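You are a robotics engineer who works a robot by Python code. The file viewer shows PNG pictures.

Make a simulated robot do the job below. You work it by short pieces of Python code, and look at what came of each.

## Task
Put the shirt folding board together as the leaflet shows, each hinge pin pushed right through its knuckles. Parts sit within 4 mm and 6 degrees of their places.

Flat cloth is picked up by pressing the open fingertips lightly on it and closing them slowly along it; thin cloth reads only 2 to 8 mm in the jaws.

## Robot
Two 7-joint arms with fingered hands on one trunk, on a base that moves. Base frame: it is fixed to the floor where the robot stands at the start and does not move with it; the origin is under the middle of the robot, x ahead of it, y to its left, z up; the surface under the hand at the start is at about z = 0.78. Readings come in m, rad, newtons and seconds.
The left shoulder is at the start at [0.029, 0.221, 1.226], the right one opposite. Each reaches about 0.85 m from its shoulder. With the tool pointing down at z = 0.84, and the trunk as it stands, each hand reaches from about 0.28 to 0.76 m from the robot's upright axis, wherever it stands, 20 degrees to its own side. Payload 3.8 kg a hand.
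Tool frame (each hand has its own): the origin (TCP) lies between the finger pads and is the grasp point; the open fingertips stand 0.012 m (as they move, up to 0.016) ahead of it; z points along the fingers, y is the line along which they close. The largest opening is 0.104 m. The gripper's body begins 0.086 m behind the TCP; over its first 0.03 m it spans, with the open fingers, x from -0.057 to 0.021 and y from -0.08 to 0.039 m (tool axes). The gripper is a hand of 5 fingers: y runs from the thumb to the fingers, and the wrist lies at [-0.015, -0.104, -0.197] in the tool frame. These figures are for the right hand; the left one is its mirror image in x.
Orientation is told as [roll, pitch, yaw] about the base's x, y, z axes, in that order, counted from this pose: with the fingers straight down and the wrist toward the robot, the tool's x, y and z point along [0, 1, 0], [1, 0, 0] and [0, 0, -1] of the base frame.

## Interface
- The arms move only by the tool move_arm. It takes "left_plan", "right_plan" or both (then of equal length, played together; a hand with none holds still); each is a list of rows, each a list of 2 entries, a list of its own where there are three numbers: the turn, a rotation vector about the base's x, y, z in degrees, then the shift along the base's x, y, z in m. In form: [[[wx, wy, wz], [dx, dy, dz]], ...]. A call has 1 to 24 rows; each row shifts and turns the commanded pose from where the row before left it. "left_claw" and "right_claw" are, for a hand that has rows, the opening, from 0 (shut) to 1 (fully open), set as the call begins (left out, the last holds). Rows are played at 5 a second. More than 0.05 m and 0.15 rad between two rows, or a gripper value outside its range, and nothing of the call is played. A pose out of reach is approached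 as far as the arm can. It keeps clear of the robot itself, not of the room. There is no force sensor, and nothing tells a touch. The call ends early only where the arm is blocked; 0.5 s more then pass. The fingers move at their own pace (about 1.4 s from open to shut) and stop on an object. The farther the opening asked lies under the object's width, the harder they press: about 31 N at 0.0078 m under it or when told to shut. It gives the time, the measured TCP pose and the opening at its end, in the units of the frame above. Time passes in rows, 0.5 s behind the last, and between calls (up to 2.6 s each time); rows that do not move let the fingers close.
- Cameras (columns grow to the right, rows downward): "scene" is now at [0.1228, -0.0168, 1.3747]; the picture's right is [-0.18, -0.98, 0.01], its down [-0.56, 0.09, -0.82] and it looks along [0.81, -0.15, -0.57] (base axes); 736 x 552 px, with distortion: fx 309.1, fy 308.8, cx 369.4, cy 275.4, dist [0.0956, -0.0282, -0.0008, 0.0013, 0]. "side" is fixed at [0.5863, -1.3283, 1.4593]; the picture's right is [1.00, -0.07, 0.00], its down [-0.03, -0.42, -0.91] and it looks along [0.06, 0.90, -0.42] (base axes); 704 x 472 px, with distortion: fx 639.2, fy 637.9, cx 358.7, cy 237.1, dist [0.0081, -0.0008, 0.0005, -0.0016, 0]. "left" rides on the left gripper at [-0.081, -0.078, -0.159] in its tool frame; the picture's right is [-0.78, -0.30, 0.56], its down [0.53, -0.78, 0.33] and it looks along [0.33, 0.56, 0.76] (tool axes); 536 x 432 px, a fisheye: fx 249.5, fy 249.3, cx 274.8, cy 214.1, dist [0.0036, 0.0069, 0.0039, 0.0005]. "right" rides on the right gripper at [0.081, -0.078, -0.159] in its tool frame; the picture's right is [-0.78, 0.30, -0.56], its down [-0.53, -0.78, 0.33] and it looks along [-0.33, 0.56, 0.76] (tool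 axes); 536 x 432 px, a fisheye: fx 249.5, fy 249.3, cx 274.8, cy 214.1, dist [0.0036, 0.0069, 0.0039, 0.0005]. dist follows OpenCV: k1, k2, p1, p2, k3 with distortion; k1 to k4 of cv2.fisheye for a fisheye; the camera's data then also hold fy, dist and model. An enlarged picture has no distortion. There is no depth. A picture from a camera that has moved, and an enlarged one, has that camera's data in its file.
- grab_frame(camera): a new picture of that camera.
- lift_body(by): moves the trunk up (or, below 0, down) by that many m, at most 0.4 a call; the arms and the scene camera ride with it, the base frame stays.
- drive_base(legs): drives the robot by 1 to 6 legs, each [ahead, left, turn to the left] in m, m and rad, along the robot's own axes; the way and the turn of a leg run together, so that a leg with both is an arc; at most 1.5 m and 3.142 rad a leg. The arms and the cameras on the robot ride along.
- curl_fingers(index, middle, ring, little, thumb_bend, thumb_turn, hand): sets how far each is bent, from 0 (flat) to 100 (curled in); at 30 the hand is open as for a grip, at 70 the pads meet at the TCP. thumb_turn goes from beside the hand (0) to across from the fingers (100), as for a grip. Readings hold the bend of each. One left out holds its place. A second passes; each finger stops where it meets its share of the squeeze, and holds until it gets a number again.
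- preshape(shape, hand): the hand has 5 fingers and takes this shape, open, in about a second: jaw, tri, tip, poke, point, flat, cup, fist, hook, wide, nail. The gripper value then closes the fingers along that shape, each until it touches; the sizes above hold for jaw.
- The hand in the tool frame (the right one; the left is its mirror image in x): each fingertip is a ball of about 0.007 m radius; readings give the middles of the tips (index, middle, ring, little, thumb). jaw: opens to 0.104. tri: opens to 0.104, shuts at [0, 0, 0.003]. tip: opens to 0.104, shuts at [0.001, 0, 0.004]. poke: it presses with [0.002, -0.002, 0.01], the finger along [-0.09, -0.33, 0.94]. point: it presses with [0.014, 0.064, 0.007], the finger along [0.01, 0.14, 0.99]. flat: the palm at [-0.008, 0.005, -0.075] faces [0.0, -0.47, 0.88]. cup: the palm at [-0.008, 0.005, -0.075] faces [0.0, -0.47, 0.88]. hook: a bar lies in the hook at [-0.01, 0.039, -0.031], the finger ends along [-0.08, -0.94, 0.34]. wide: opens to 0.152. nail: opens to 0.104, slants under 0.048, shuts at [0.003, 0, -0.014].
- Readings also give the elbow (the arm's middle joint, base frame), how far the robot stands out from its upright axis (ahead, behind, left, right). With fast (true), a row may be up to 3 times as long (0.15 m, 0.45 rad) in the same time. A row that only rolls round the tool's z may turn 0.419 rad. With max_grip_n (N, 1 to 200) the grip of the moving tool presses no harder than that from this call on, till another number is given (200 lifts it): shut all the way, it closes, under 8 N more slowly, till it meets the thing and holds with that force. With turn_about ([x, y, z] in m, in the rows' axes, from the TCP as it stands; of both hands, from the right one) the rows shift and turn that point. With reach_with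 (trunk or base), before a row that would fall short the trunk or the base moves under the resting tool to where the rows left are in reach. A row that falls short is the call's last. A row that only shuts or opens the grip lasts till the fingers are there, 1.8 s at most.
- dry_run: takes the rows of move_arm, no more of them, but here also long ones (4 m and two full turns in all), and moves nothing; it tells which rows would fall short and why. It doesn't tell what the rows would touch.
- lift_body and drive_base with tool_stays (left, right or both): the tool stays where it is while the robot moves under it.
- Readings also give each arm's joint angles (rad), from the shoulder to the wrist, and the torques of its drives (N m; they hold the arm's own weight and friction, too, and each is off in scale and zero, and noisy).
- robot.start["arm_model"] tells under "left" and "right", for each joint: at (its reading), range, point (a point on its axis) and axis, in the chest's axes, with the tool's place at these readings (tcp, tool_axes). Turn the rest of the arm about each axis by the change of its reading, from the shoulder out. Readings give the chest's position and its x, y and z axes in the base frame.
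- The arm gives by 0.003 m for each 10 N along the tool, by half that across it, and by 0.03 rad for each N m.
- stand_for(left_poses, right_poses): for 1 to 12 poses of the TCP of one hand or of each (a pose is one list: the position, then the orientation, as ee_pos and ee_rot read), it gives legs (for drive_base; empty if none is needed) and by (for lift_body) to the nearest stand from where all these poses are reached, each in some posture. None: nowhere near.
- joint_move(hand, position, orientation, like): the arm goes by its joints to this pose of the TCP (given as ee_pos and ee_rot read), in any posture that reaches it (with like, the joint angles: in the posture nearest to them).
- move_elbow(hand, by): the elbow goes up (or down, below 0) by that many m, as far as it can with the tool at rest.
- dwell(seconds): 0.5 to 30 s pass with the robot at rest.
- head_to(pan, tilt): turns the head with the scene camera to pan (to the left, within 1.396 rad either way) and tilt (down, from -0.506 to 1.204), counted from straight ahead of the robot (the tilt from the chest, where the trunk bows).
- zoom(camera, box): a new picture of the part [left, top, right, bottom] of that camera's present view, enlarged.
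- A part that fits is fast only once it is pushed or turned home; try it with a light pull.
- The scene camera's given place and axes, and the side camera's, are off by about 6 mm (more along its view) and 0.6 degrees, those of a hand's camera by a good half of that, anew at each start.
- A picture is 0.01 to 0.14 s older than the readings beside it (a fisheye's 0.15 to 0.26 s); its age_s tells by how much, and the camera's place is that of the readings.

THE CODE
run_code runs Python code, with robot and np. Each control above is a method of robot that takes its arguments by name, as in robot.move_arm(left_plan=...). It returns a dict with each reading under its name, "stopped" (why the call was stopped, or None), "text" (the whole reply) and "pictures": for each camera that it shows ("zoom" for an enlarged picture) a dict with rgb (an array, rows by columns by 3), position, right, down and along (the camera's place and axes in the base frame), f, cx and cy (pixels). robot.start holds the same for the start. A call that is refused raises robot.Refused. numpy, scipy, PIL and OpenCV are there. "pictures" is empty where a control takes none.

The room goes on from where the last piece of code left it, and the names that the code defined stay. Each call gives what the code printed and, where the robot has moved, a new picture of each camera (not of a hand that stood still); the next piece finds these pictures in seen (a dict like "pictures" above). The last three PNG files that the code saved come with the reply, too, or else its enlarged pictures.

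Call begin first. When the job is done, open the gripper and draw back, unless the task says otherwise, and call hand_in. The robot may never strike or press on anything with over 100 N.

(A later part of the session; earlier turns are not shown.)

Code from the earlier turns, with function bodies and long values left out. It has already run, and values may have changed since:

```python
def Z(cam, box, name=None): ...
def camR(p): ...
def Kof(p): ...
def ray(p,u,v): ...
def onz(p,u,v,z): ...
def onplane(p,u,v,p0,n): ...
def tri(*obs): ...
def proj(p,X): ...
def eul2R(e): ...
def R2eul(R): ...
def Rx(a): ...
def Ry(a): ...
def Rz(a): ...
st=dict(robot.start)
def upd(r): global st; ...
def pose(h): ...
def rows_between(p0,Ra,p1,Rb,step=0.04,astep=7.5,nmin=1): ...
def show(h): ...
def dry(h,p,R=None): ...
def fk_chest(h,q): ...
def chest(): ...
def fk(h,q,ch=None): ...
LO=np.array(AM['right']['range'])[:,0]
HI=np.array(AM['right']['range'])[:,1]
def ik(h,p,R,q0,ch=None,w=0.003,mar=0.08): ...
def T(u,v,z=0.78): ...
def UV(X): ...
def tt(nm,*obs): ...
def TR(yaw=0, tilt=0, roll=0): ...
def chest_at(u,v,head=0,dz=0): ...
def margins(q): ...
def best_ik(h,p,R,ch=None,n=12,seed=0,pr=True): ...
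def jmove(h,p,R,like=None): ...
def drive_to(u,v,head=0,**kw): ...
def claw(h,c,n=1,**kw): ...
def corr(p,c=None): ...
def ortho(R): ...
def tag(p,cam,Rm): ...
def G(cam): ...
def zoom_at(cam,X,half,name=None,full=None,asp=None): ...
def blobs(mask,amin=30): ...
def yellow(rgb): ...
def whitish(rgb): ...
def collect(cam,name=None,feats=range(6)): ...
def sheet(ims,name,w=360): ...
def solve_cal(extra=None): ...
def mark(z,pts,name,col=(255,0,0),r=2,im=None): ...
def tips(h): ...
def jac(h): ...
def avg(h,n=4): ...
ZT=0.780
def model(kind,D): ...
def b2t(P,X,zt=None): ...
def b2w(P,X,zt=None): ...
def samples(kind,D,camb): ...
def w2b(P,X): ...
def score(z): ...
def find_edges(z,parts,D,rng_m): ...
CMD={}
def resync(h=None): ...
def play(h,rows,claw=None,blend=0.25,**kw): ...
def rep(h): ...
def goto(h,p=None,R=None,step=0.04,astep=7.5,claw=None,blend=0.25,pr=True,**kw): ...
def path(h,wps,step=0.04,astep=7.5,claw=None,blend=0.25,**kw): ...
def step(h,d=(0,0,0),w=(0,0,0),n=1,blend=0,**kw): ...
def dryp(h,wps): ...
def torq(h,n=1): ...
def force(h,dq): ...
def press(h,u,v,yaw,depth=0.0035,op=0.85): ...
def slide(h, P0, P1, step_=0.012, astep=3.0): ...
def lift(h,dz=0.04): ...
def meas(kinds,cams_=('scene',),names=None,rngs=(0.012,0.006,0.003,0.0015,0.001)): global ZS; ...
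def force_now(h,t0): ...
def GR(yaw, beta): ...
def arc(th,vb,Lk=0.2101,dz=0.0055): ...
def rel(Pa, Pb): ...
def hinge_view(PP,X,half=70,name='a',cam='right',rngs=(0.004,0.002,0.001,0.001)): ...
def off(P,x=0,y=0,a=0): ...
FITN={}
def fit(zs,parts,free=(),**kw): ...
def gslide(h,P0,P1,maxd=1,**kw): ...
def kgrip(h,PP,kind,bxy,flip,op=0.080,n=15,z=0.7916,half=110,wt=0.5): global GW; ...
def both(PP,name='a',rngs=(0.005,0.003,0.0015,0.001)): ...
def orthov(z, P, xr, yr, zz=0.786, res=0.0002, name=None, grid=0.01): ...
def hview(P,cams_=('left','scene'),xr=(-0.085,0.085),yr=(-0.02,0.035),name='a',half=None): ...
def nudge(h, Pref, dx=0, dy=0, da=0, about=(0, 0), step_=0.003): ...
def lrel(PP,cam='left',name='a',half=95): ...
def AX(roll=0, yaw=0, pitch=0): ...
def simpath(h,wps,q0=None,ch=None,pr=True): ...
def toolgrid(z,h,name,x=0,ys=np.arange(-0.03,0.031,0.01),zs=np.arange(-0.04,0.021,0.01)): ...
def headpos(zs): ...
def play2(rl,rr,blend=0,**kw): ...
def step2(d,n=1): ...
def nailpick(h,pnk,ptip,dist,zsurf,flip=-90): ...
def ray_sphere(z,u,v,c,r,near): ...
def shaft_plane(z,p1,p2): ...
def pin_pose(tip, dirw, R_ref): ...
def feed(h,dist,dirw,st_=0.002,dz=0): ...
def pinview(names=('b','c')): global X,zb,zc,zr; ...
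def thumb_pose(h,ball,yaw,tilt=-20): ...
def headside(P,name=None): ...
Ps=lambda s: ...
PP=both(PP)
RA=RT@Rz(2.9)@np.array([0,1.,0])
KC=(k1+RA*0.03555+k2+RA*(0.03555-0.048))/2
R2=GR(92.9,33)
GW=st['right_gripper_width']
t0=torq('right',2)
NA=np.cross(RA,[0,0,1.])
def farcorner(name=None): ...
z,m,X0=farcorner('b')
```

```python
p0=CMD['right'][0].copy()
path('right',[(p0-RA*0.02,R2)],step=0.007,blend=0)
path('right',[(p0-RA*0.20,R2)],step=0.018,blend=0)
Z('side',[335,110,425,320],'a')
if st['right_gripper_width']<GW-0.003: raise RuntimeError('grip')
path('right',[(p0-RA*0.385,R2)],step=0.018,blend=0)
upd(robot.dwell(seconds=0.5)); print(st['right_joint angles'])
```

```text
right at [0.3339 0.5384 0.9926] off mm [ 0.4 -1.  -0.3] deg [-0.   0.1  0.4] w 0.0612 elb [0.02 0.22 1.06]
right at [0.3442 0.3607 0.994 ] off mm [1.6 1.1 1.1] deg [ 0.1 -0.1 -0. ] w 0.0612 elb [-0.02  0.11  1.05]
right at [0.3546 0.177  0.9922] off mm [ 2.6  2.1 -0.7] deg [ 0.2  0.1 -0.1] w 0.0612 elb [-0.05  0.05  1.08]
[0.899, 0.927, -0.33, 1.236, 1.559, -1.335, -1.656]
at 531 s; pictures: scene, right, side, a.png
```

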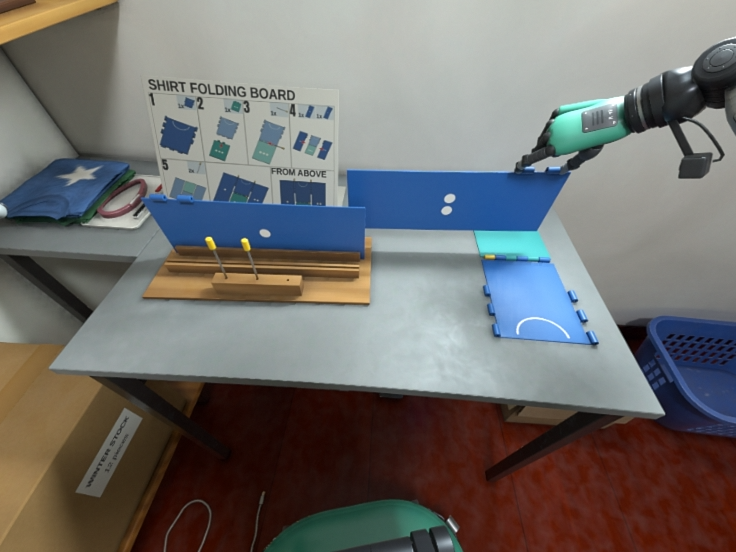

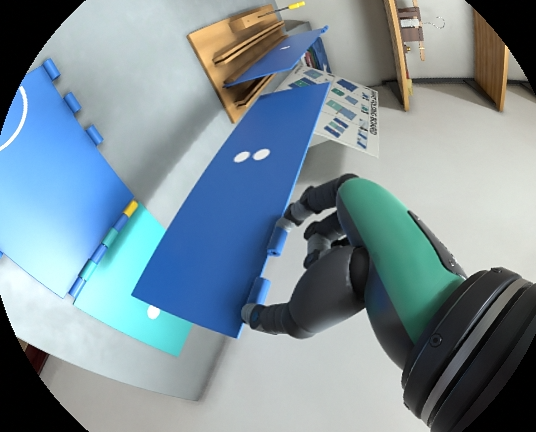

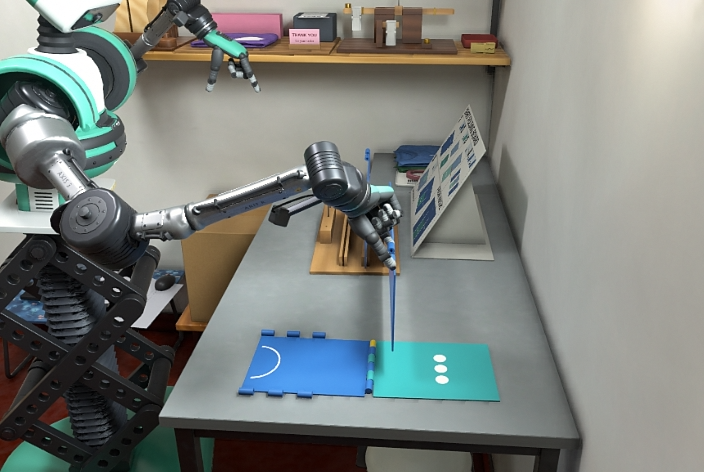

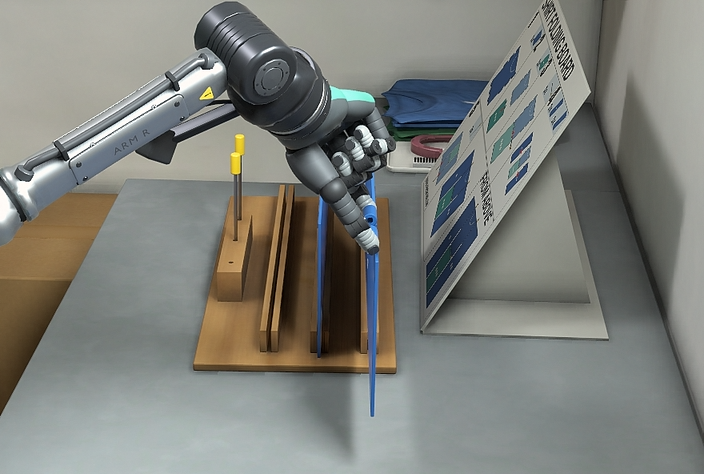

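```python
def FW(F,psi,beta,z=0.992):
    return (T(F[0]-0.36*np.cos(np.radians(psi)),F[1]-0.36*np.sin(np.radians(psi)),z),GR(psi,beta))
wps=[FW((0.345,0.50),84,32),FW((0.355,0.47),72,30),FW((0.43,0.44),46,22),FW((0.51,0.425),18,12,0.98),FW((0.54,0.42),0,5,0.97)]
dryp('right',wps); simpath('right',wps); print(LO,HI)
path('right',wps[:3],step=0.015,astep=2.5,blend=0); print(st['right_gripper_width'])
```

```text
every row is in reach
[ 0.57  1.13 -0.15  1.52  1.62 -1.2  -1.45] err 0.000 0.002 elb [-0.11  0.    1.08] wrist [0.21 0.05 1.17]
[ 0.04  1.1   0.37  1.85  1.45 -1.19 -1.12] err 0.000 0.002 elb [-0.17 -0.01  1.06] wrist [0.13 0.05 1.17]
[-0.06  1.01  0.4   2.24  1.03 -1.34 -0.32] err 0.000 0.002 elb [-0.19 -0.01  1.04] wrist [0.06 0.15 1.18]
[ 0.51  0.73 -0.3   2.29  0.49 -1.78  0.43] err 0.000 0.002 elb [-0.09  0.08  0.99] wrist [0.06 0.31 1.18]
[ 0.73  0.38 -0.58  2.07  0.17 -1.96  0.78] err 0.000 0.001 elb [-0.05  0.19  0.97] wrist [0.08 0.42 1.17]
[-1.1519 -0.4014 -2.5656  0.0349 -2.8623 -2.0071 -3.002 ] [2.9671 2.5656 2.5656 2.5133 2.8623 2.0071 3.002 ]
right at [0.1808 0.1815 0.9929] off mm [0.9 0.4 0.9] deg [ 0.  -0.2 -0. ] w 0.0611 elb [-0.2  -0.03  1.08]
0.0611
at 535 s; pictures: scene, right, side
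```

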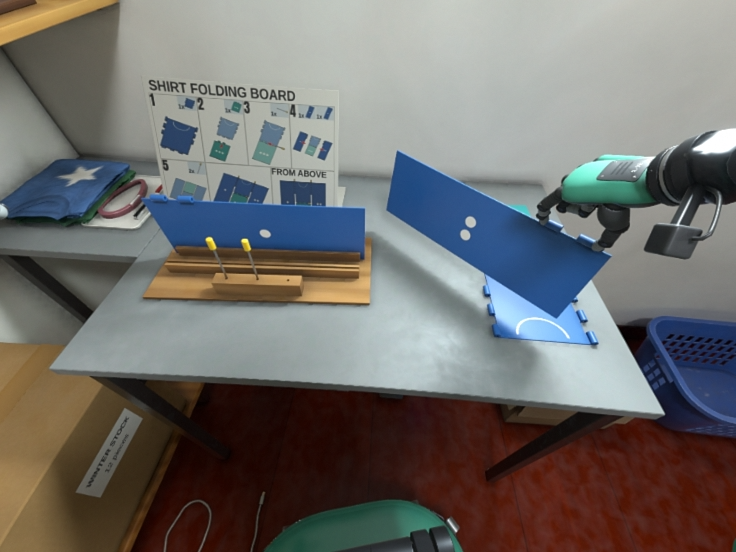

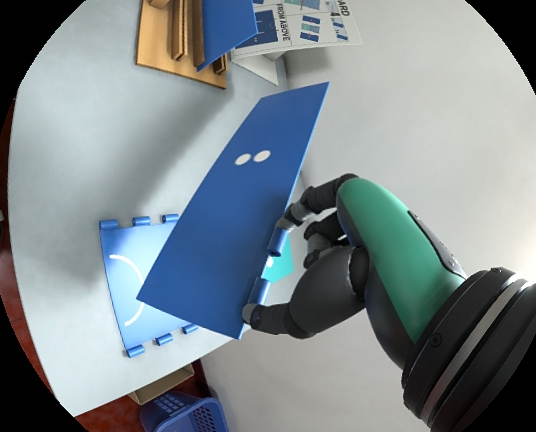

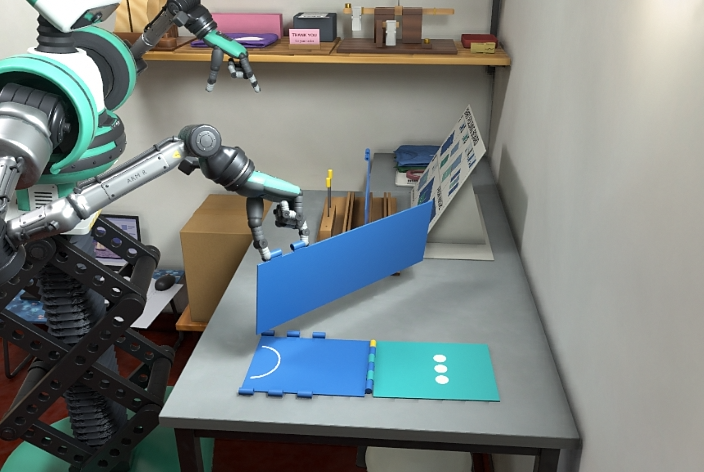

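```python
fs=G('scene'); fd=G('side')
c1=tt('nb',(fs,557,316),(fd,257,334)); c2=tt('nt',(fs,611,255),(fd,258,264)); c3=tt('ft',(fs,397,151),(fd,431,201)); c4=tt('fb',(fs,387,209),(fd,424,258))
p,R=pose('right')
for c in (c1,c2,c3,c4): print(((c-p)@R).round(4))
d=(c1-c2+c4-c3)/2; print('tilt from vertical',np.degrees(np.arccos(-d[2]/np.linalg.norm(d))),np.linalg.norm(d), 'in tool',np.degrees(np.arctan2(*(d@R)[[0,2]])))
```

```text
nb [0.1321 0.1477 0.8412] [0.001, 0.001]
nt [0.144  0.1371 0.9821] [0.0, 0.0]
ft [0.4292 0.4406 0.9795] [0.0003, 0.0003]
fb [0.4205 0.4529 0.8418] [0.0023, 0.0023]
[ 0.0679 -0.0586  0.136 ]
[-0.0001 -0.0575  0.0115]
[0.0069 0.3589 0.0129]
[0.0726 0.3613 0.1348]
tilt from vertical 6.314743639861413 0.1401503414812772 in tool 28.47239278226868
at 535 s; pictures: none, as the robot has not moved
```

```python
wps=[FW((0.51,0.425),18,10,0.975),FW((0.54,0.425),0,0,0.950)]
dryp('right',wps)
path('right',wps,step=0.015,astep=2.5,blend=0); print(st['right_gripper_width'],st['right_joint angles']); upd(robot.dwell(seconds=0.5))
zd=zoom_at('side',T(0.33,0.43,0.86),110,'a'); zb=zoom_at('scene',T(0.33,0.43,0.86),110,'b')
```

```text
every row is in reach
right at [0.1803 0.4257 0.9502] off mm [0.3 0.7 0.2] deg [ 0.2 -0.1  0.1] w 0.059 elb [-0.    0.13  1.31]
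0.059 [-0.88, 2.492, 0.817, 2.08, 1.086, -1.056, 1.778]
at 541 s; pictures: scene, right, side, a.png, b.png
```

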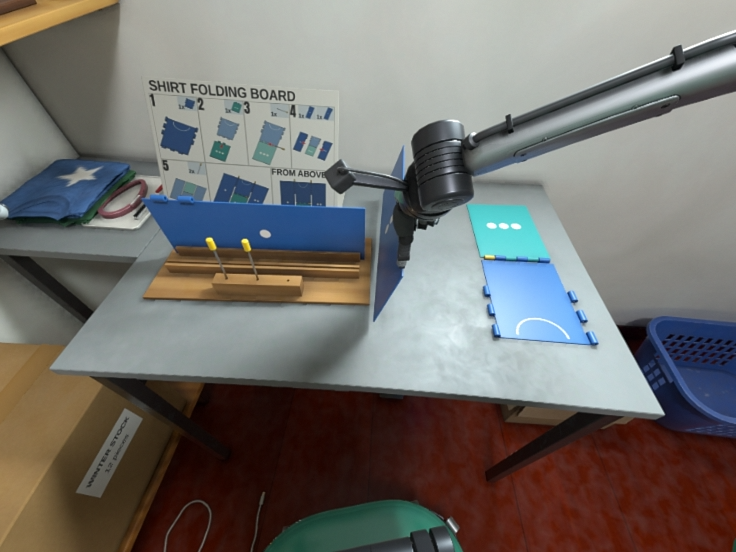

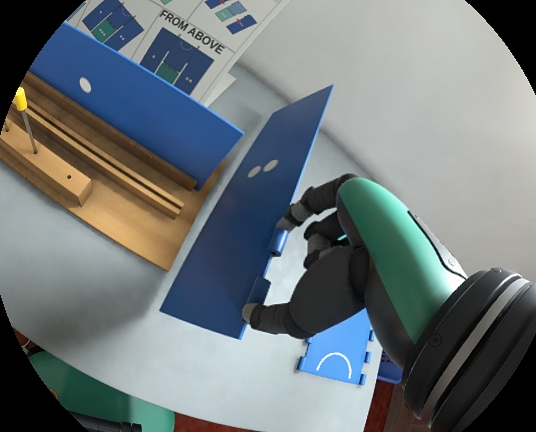

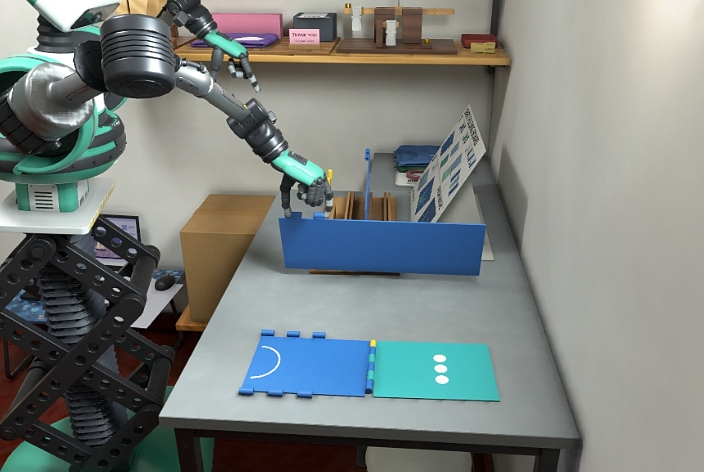

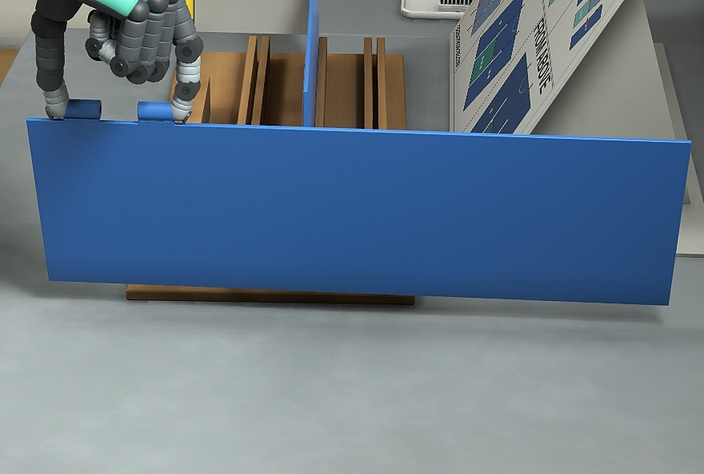

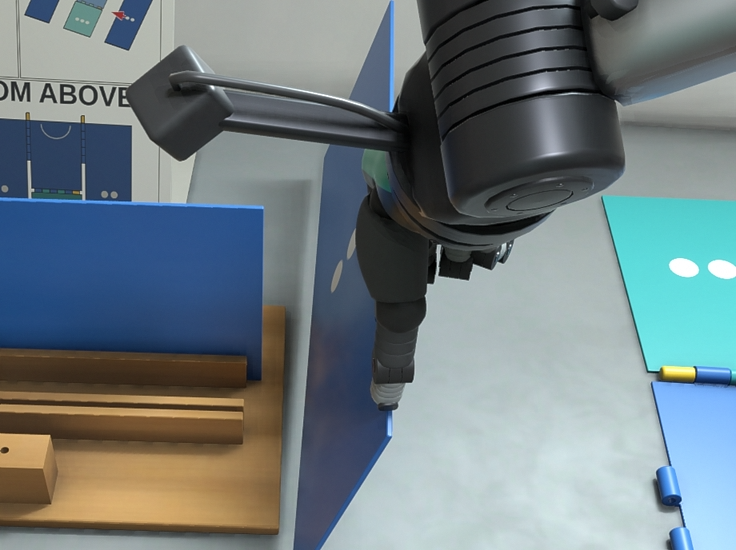

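```python
print(np.array(st['right_fingertips'])[[0,4]].ravel(), st['right_bend'])
p,R=pose('right')
zr=zoom_at('right',p,70,'a'); zs_=zoom_at('side',p,38,'b')
fr=G('right')
c1=tt('nb',(zd,49,280),(fr,160,311)); c4=tt('fb',(zd,668,304),(zb,328,146)); c3=tt('ft',(zd,690,141),(fr,333,85)); c2=tt('nt',(zd,27,120),(fr,241,338))
def arcS(th,vb,sg=1,Lk=0.152,dz=0.0045):
    t=np.radians(th); return vb-sg*(Lk*np.sin(t)-0.006*np.cos(t)), ZT+Lk*np.cos(t)+0.006*np.sin(t)+dz
print([np.round(arcS(t,0.445),4) for t in (8,20,45,70,90)])
dryp('right',[(T(0.18,*arcS(t,0.445)),TR(0)) for t in (8,20,45,70,90)])
```

```text
[ 0.0019  0.0364  0.004   0.0015 -0.0396  0.0031] [47.0, 100.0, 100.0, 100.0, 47.0, 100.0]
nb [0.121  0.4683 0.7987] [0.0, 0.0]
fb [0.5427 0.4598 0.8074] [0.0041, 0.0041]
ft [0.539  0.4217 0.9389] [0.0008, 0.0008]
nt [0.1205 0.4261 0.9366] [0.0001, 0.0001]
[array([0.4298, 0.9359]), array([0.3987, 0.9294]), array([0.3418, 0.8962]), array([0.3042, 0.8421]), array([0.293 , 0.7905])]
every row is in reach
at 541 s; pictures: scene, side, a.png, b.png
```

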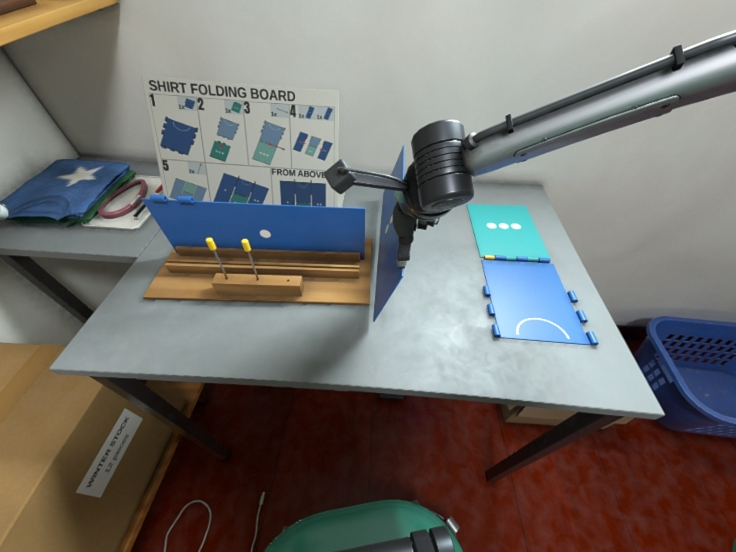

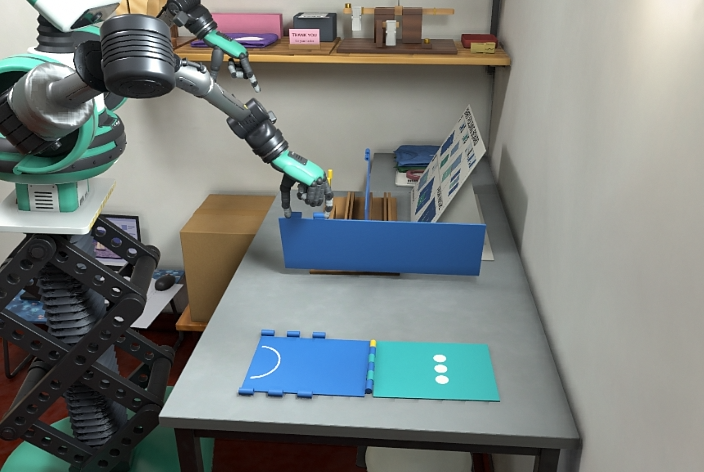

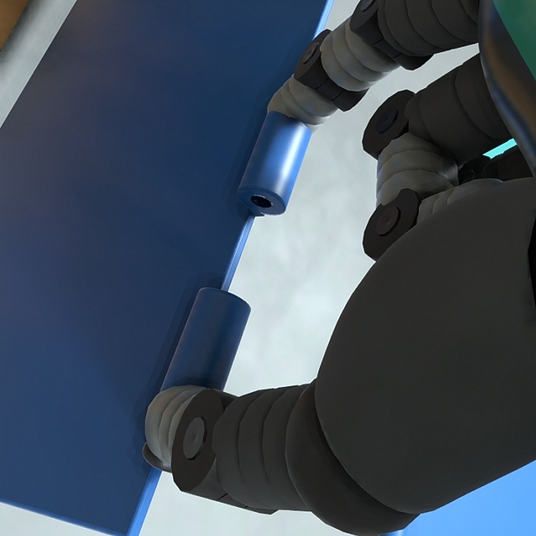

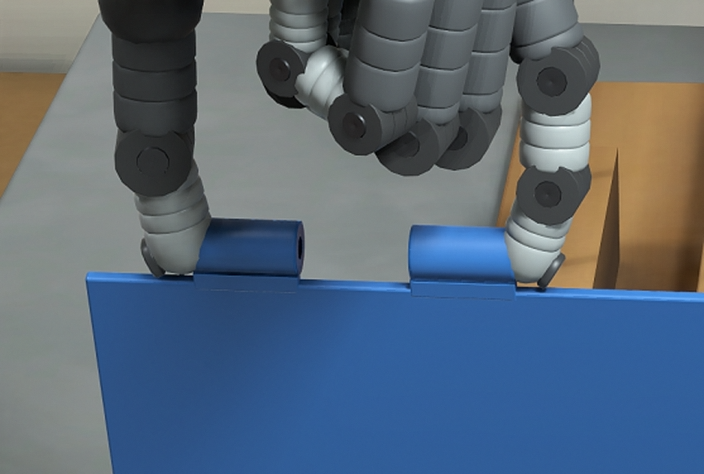

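```python
vb=0.452
goto('right',T(0.18,arcS(17,vb)[0],0.948),TR(0),step=0.007,blend=0,pr=False)
goto('right',T(0.18,*arcS(17,vb)),TR(0),step=0.004,blend=0,max_grip_n=20)
path('right',[(T(0.18,*arcS(t,vb)),TR(0)) for t in np.arange(20,51,3)],step=0.01,blend=0)
upd(robot.dwell(seconds=0.5)); print(st['right_joint angles'])
zoom_at('side',T(0.33,0.38,0.82),120,'a'); zoom_at('right',pose('right')[0],70,'b')
```

```text
right at [0.1812 0.4142 0.9321] off mm [1.2 0.9 0.5] deg [ 0.3 -0.1  0.1] w 0.0601 elb [-0.    0.12  1.3 ]
right at [0.18   0.3404 0.8866] off mm [-0.   0.9 -0.2] deg [-0.1  0.1  0.1] w 0.0613 elb [-0.03  0.07  1.27]
[-0.899, 2.258, 0.62, 2.157, 0.824, -0.953, 1.768]
at 546 s; pictures: scene, right, side, a.png, b.png
```

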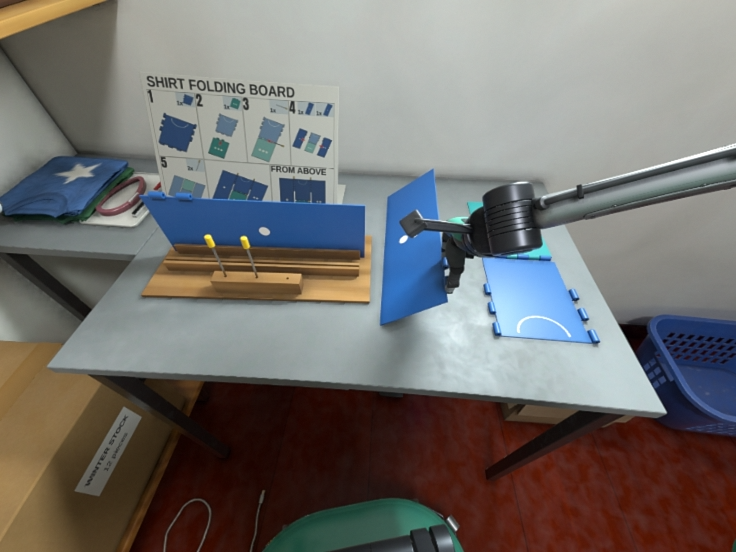

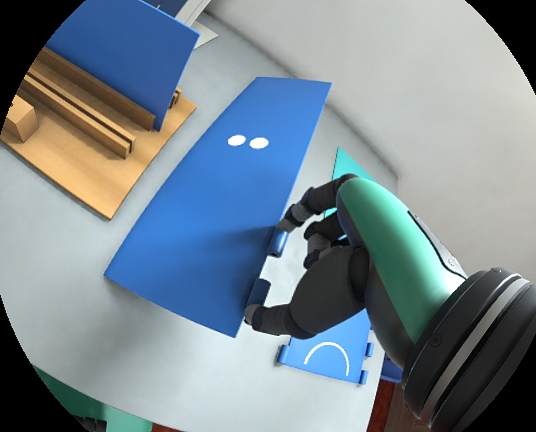

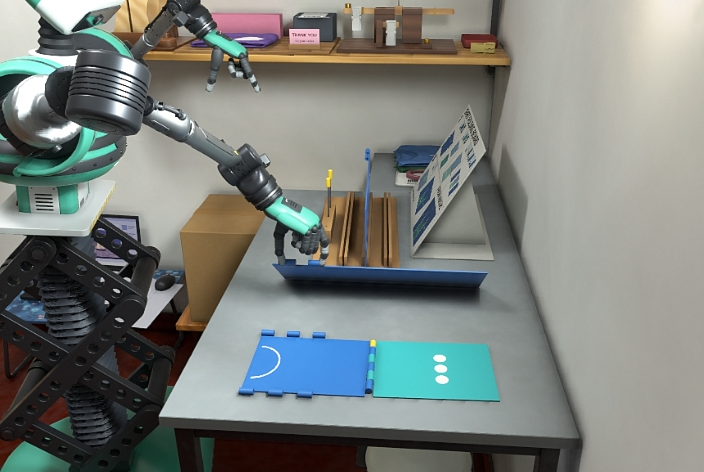

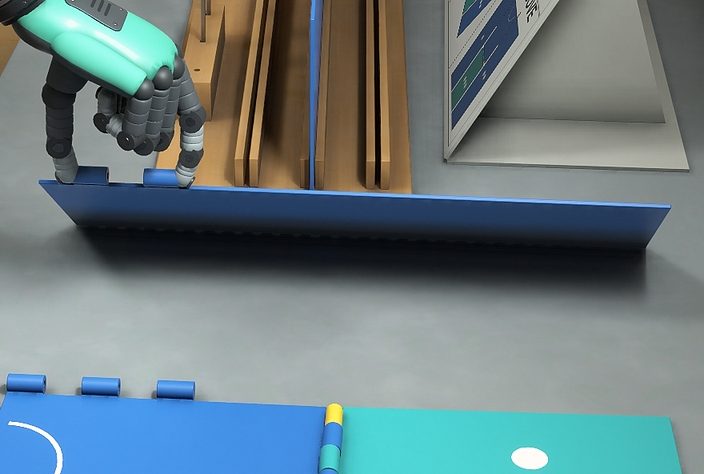

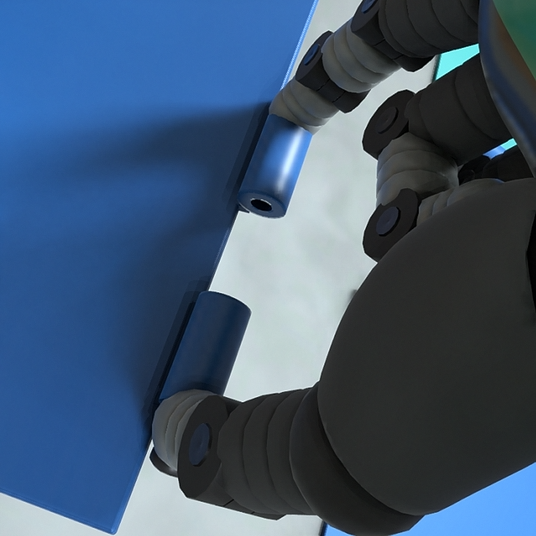

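```python
path('right',[(T(0.18,*arcS(t,vb)),TR(0)) for t in np.arange(53,87,3)],step=0.01,blend=0)
t0=torq('right',2)
goto('right',T(0.18,0.300,0.796),TR(0),step=0.003,blend=0); print(force_now('right',t0))
goto('right',T(0.18,0.300,0.7925),TR(0),step=0.002,blend=0); print(force_now('right',t0))
GW=st['right_gripper_width']
PR=np.array([0.33,0.300-0.08485,-180.])
P2=meas({'R':PR},cams_=('scene','side'),names='ab'); print(FITN)
```

```text
right at [0.1813 0.2993 0.8012] off mm [ 1.3 -1.5  0.1] deg [-0.2  0.1  0.1] w 0.0605 elb [-0.01  0.08  1.24]
right at [0.1806 0.3004 0.7961] off mm [0.6 0.4 0.1] deg [-0.2  0.1  0.1] w 0.0605 elb [-0.01  0.08  1.24]
[-2.4 -1.8  3.3]
right at [0.1813 0.2997 0.7942] off mm [ 1.3 -0.3  1.7] deg [-0.2  0.1  0.2] w 0.0605 elb [-0.01  0.08  1.23]
[-2.3 -1.9  4.2]
{'R': [0.3323, 0.2158, -180.0097]} {} n [[349], [226]] med 0.5
{'C': 290, 'F': 184, 'R': 573}
at 551 s; pictures: scene, right, side, a.png, b.png
```

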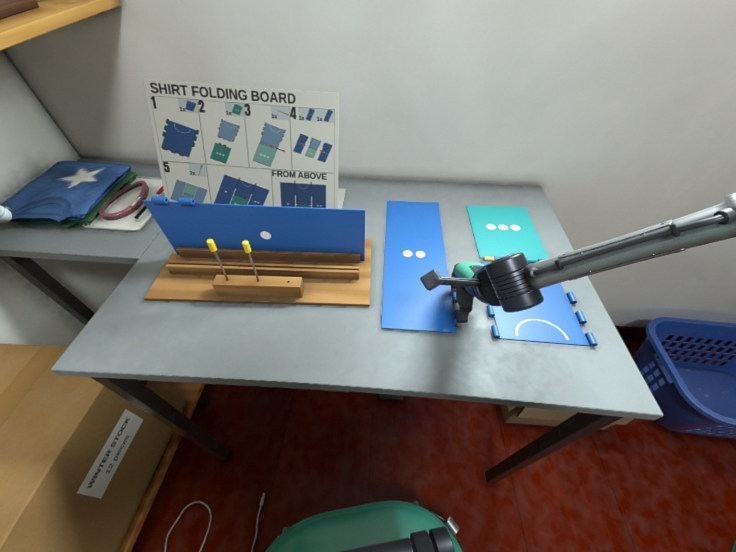

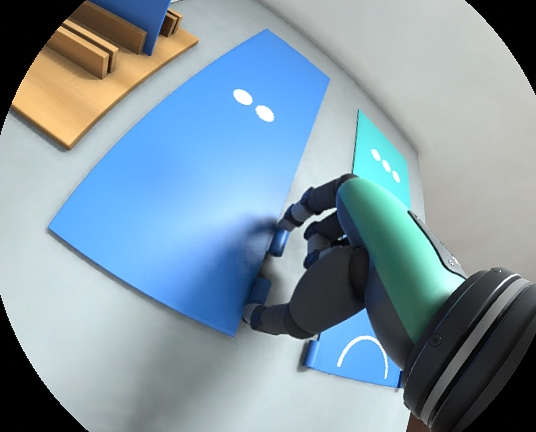

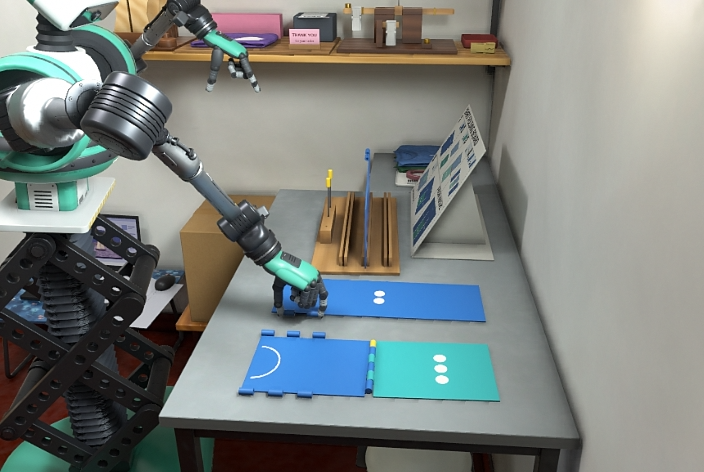

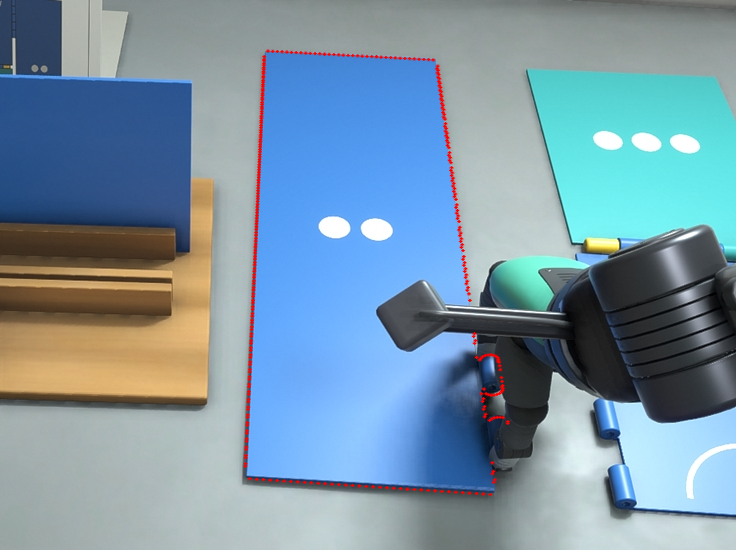

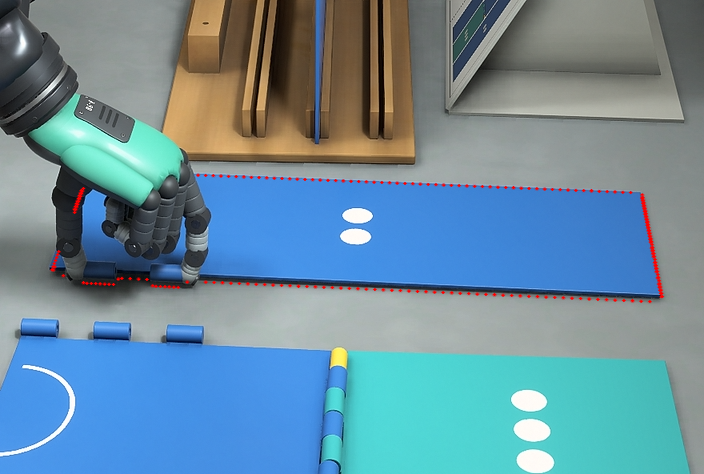

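```python
print('rack corner',UV(onz(ZS[0],206,400,0.785)).round(4),UV(onz(ZS[0],213,180,0.79)).round(4))
goto('right',T(0.18,0.300,0.795),TR(0),step=0.002,blend=0,pr=False)
goto('right',T(0.18,0.314,0.795),TR(0),step=0.004,blend=0)
goto('right',T(0.18,0.314,0.7935),TR(0),step=0.002,blend=0)
claw('right',0.074/0.104); claw('right',0.082/0.104); lift('right',0.07)
goto('right',T(0.12,0.15,0.93),TR(20))
PP['R']=P2['R']+[0,0.014,0]
PP=both(PP)
```

```text
rack corner [0.173  0.4785 0.785 ] [0.368  0.4859 0.79  ]
right at [0.1804 0.3155 0.7967] off mm [0.4 1.5 1.7] deg [-0.2  0.1 -0. ] w 0.0603 elb [-0.01  0.09  1.23]
right at [0.179  0.3139 0.7925] off mm [-1.  -0.1 -1. ] deg [-0.2  0.1 -0. ] w 0.0604 elb [-0.    0.09  1.24]
right width 0.0749 bend [41.0, 93.0, 96.0, 97.0, 42.0, 99.0] t 555.0
right width 0.0823 bend [38.0, 93.0, 95.0, 96.0, 39.0, 99.0] t 555.6
right at [0.1205 0.1516 0.9301] off mm [0.4 1.2 0.1] deg [ 0.  -0.3  0.2] w 0.0824 elb [-0.18  0.03  1.37]
{'C': [0.3277, 0.1482, -180.1811], 'F': [0.3282, 0.1488, -178.8895], 'R': [0.3268, 0.2258, -181.8801]} {} n [[237, 123, 377]] med 0.14
  rel F [ 0.56 -0.47  1.29]
  rel R [77.63  1.13 -1.7 ]
at 559 s; pictures: scene, right, side, a.png
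```

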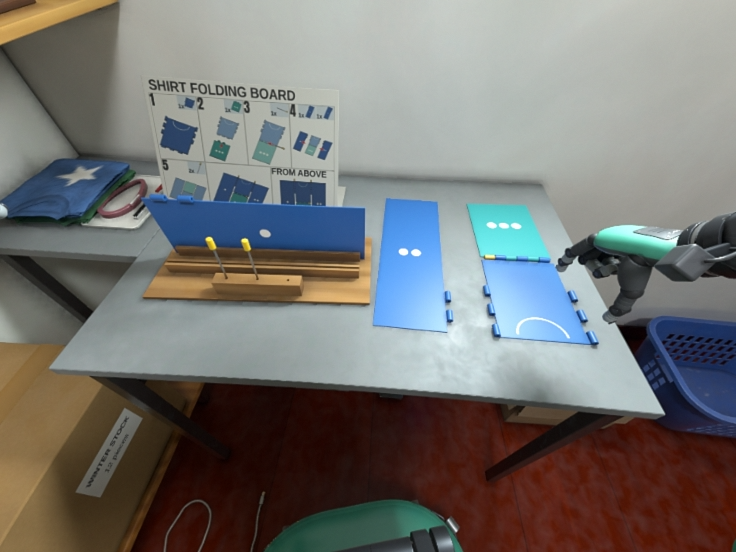

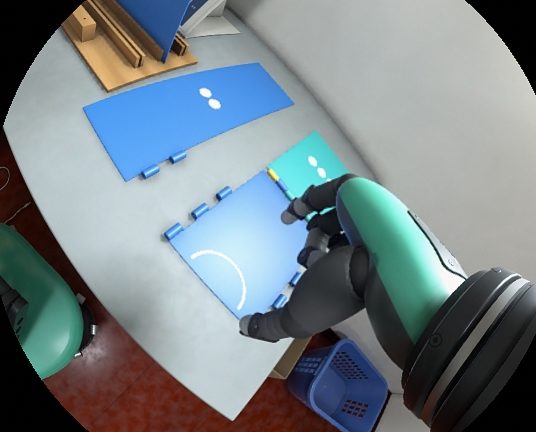

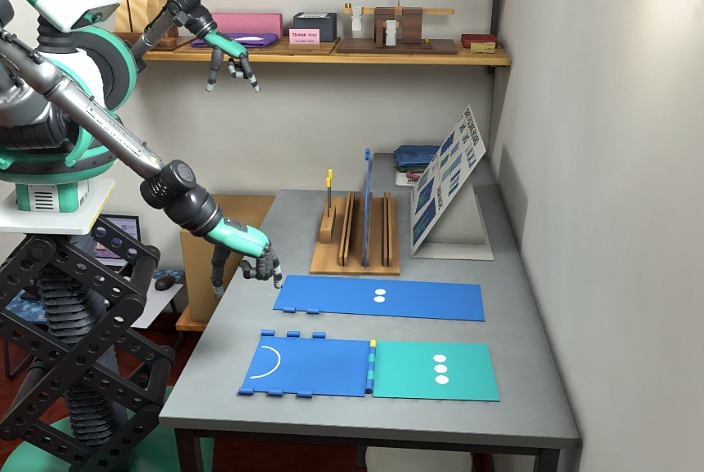

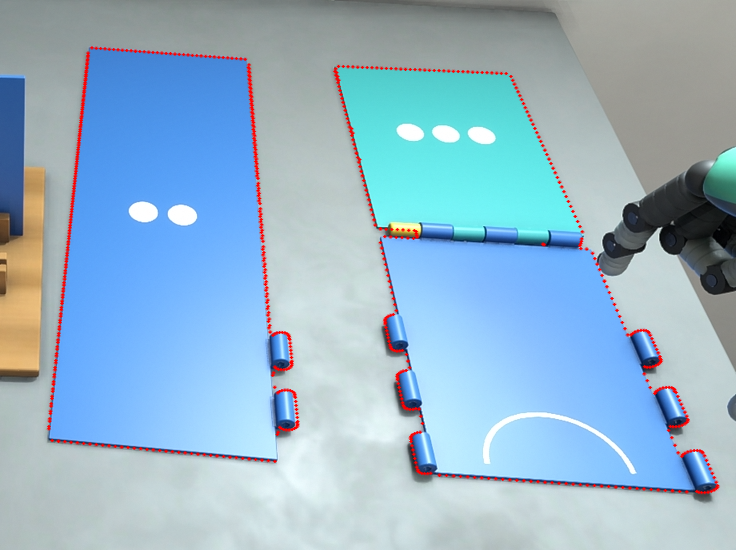

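```python
dryp('right',[(T(0.153,0.064,0.85),TR(0)),(T(0.153,0.064,0.7916),TR(0)),(T(0.15,0.15,0.7916),TR(-2))])
kgrip('right',{k:PP[k] for k in 'CF'},'C',(-0.08485,0.1743),180,n=18)
print(GW,st['right_joint angles']); zoom_at('right',pose('right')[0],90,'a')
```

```text
every row is in reach
right width 0.0805 bend [39.0, 93.0, 95.0, 96.0, 39.0, 99.0] t 561.9
{'C': [0.3267, 0.1473, -180.708], 'F': [0.3282, 0.1488, -178.8895]} {} n [[111, 0]] med 0.13
hand camera differs mm [-1.7  0.7  0. ] {'C': 112, 'F': 0, 'R': 372}
right at [0.1518 0.0644 0.7906] off mm [ 0.   0.6 -1. ] deg [-0.  -0.1  0.1] w 0.0804 elb [-0.17 -0.04  1.22]
[ 0.8  0.3 -0.1]
right width 0.0665 bend [45.0, 95.0, 96.0, 97.0, 43.0, 100.0] t 564.7
right width 0.0655 bend [45.0, 99.0, 100.0, 100.0, 44.0, 100.0] t 565.4
0.0655 [0.183, 1.772, -0.843, 1.937, 0.51, -0.367, 1.374]
at 565 s; pictures: scene, right, side, a.png
```

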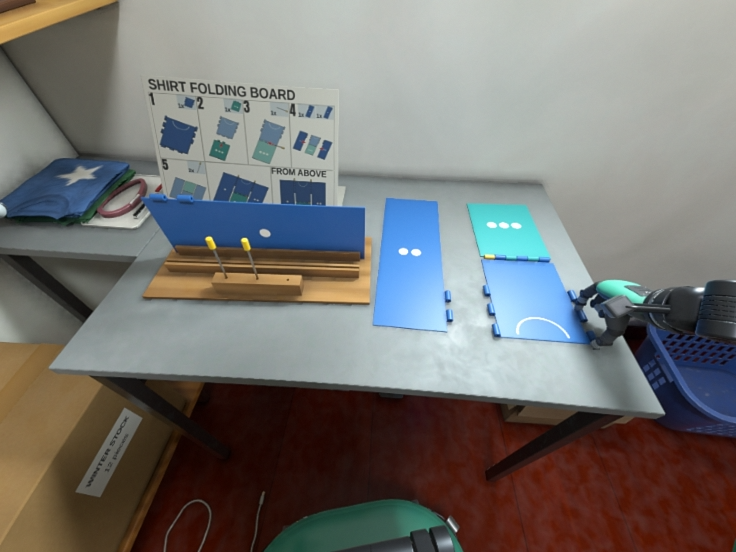

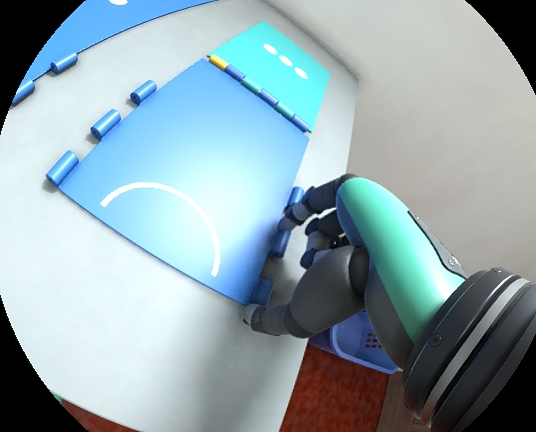

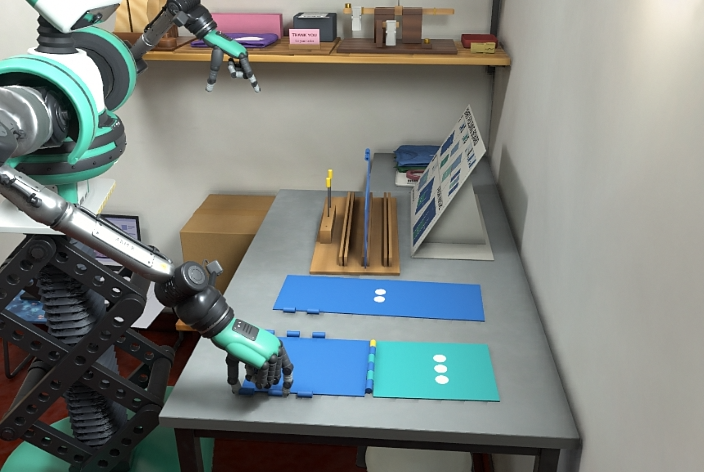

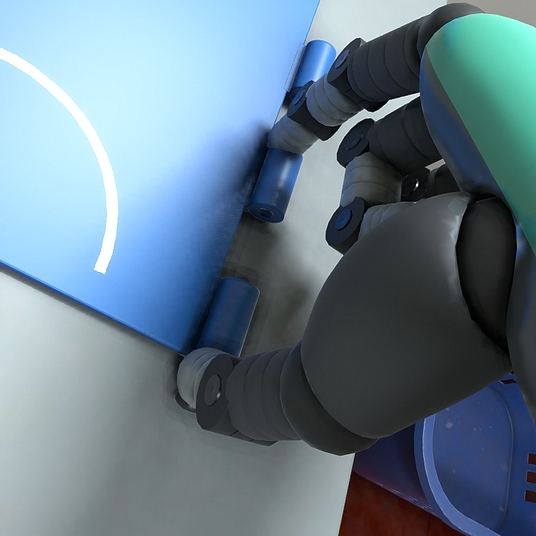

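```python
def hrel(PP,a,b,s):
    # hinge axis of b (y=0.198 and 0.102) in a's frame, minus nominal; mm
    out=[w2b(PP[a],b2w(PP[b],[s*0.08485,y,0.006])[0])[:2]-[s*0.08485,y] for y in(0.1983,0.1023)]
    o=np.array(out)*1000; print('  %s in %s: dx neck %.2f dx inner %.2f dy %.2f da %.2f'%(b,a,o[0,0],o[1,0],o[:,1].mean(),PP[b][2]-PP[a][2])); return o
def moveC(tgt,step_=0.005):
    global PP
    P0=PP['C'].copy(); gslide('right',P0,tgt,maxd=0.07,step_=step_,astep=1.0)
    PP['F']=PP['F']+(tgt-P0); PP['C']=tgt.copy(); upd(robot.dwell(seconds=0.5))
    PP=both(PP); return hrel(PP,'R','C',1)
PP=both(PP)
moveC(off(PP['R'],-0.040))
moveC(off(PP['R'],-0.020))
```

```text
{'C': [0.3276, 0.1489, -180.0144], 'F': [0.3281, 0.1488, -178.9288], 'R': [0.3268, 0.2258, -181.8772]} {} n [[219, 130, 376]] med 0.14
  rel F [-0.11 -0.49  1.09]
  rel R [76.96  0.81 -1.86]
right at [0.1452 0.1056 0.7917] off mm [-1.8 -0.9  0.1] deg [-0.1 -0.1 -0. ] w 0.0613 elb [-0.17 -0.04  1.2 ]
Traceback (most recent call last):
  File "code117", line 11, in <module>
    moveC(off(PP['R'],-0.040))
    ~~~~~^^^^^^^^^^^^^^^^^^^^^
  File "code117", line 7, in moveC
    P0=PP['C'].copy(); gslide('right',P0,tgt,maxd=0.07,step_=step_,astep=1.0)
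                       ~~~~~~^^^^^^^^^^^^^^^^^^^^^^^^^^^^^^^^^^^^^^^^^^^^^^^^
  File "code47", line 23, in gslide
    if st[h+'_gripper_width']<GW-0.004: raise RuntimeError('grip lost')
                                        ^^^^^^^^^^^^^^^^^^^^^^^^^^^^^^^
RuntimeError: grip lost
at 568 s; pictures: scene, right, side, a.png
```

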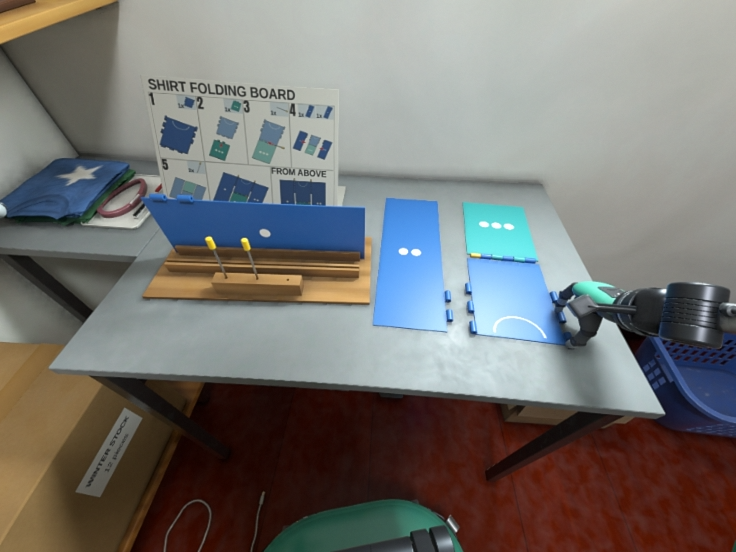

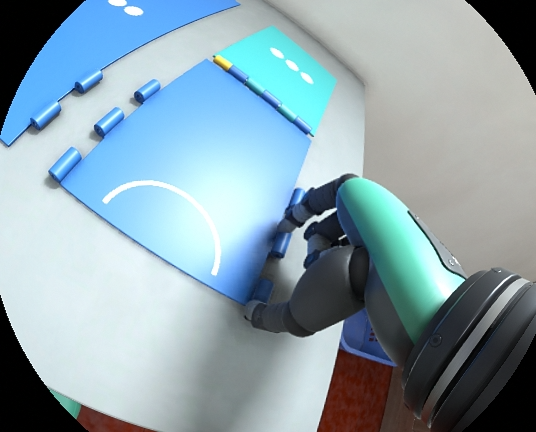

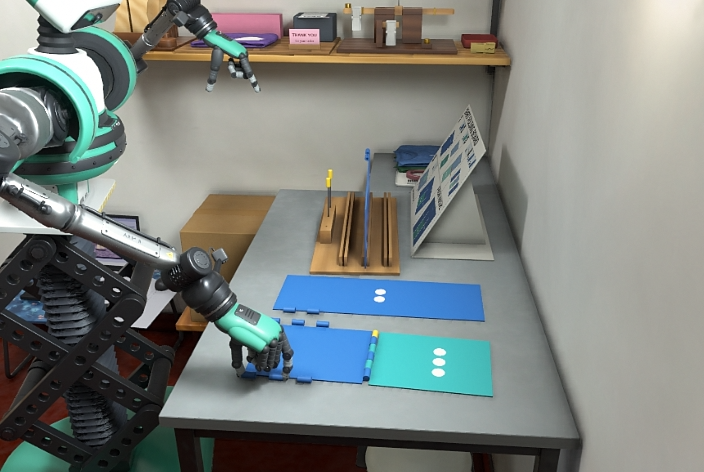

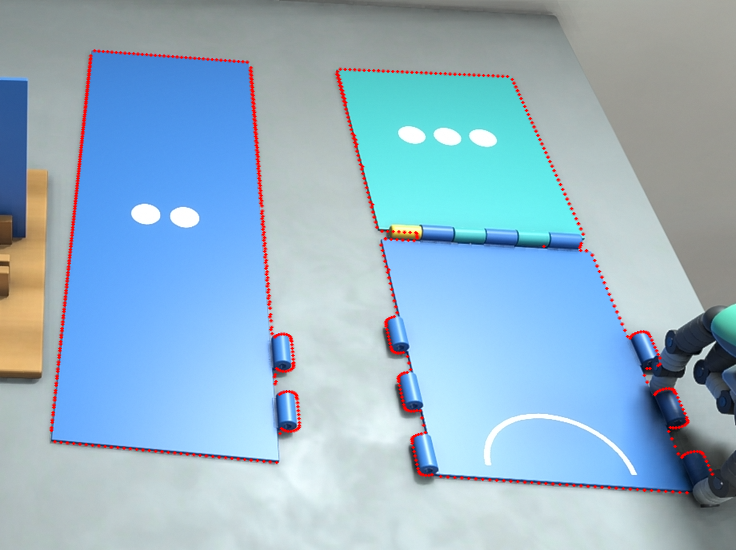

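```python
t_=off(PP['R'],-0.040)
P2=meas({'C':t_+[0,-0.006,-2.5],'F':t_+[0,-0.006,-3.5],'R':PP['R']},names='a'); print(FITN); hrel(P2,'R','C',1)
print(np.array(st['right_fingertips'])[[0,4]].ravel())
zoom_at('right',pose('right')[0],70,'b'); zoom_at('side',pose('right')[0],40,'c')
```

```text
{'C': [0.3255, 0.1805, -183.1211], 'F': [0.3264, 0.1798, -184.5683], 'R': [0.3268, 0.2259, -181.8787]} {} n [[224, 140, 375]] med 0.16
{'C': 228, 'F': 140, 'R': 379}
  C in R: dx neck -41.17 dx inner -43.25 dy -2.07 da -1.24
[-0.0017  0.0363  0.0038  0.0013 -0.0387  0.0032]
at 568 s; pictures: a.png, b.png, c.png
```

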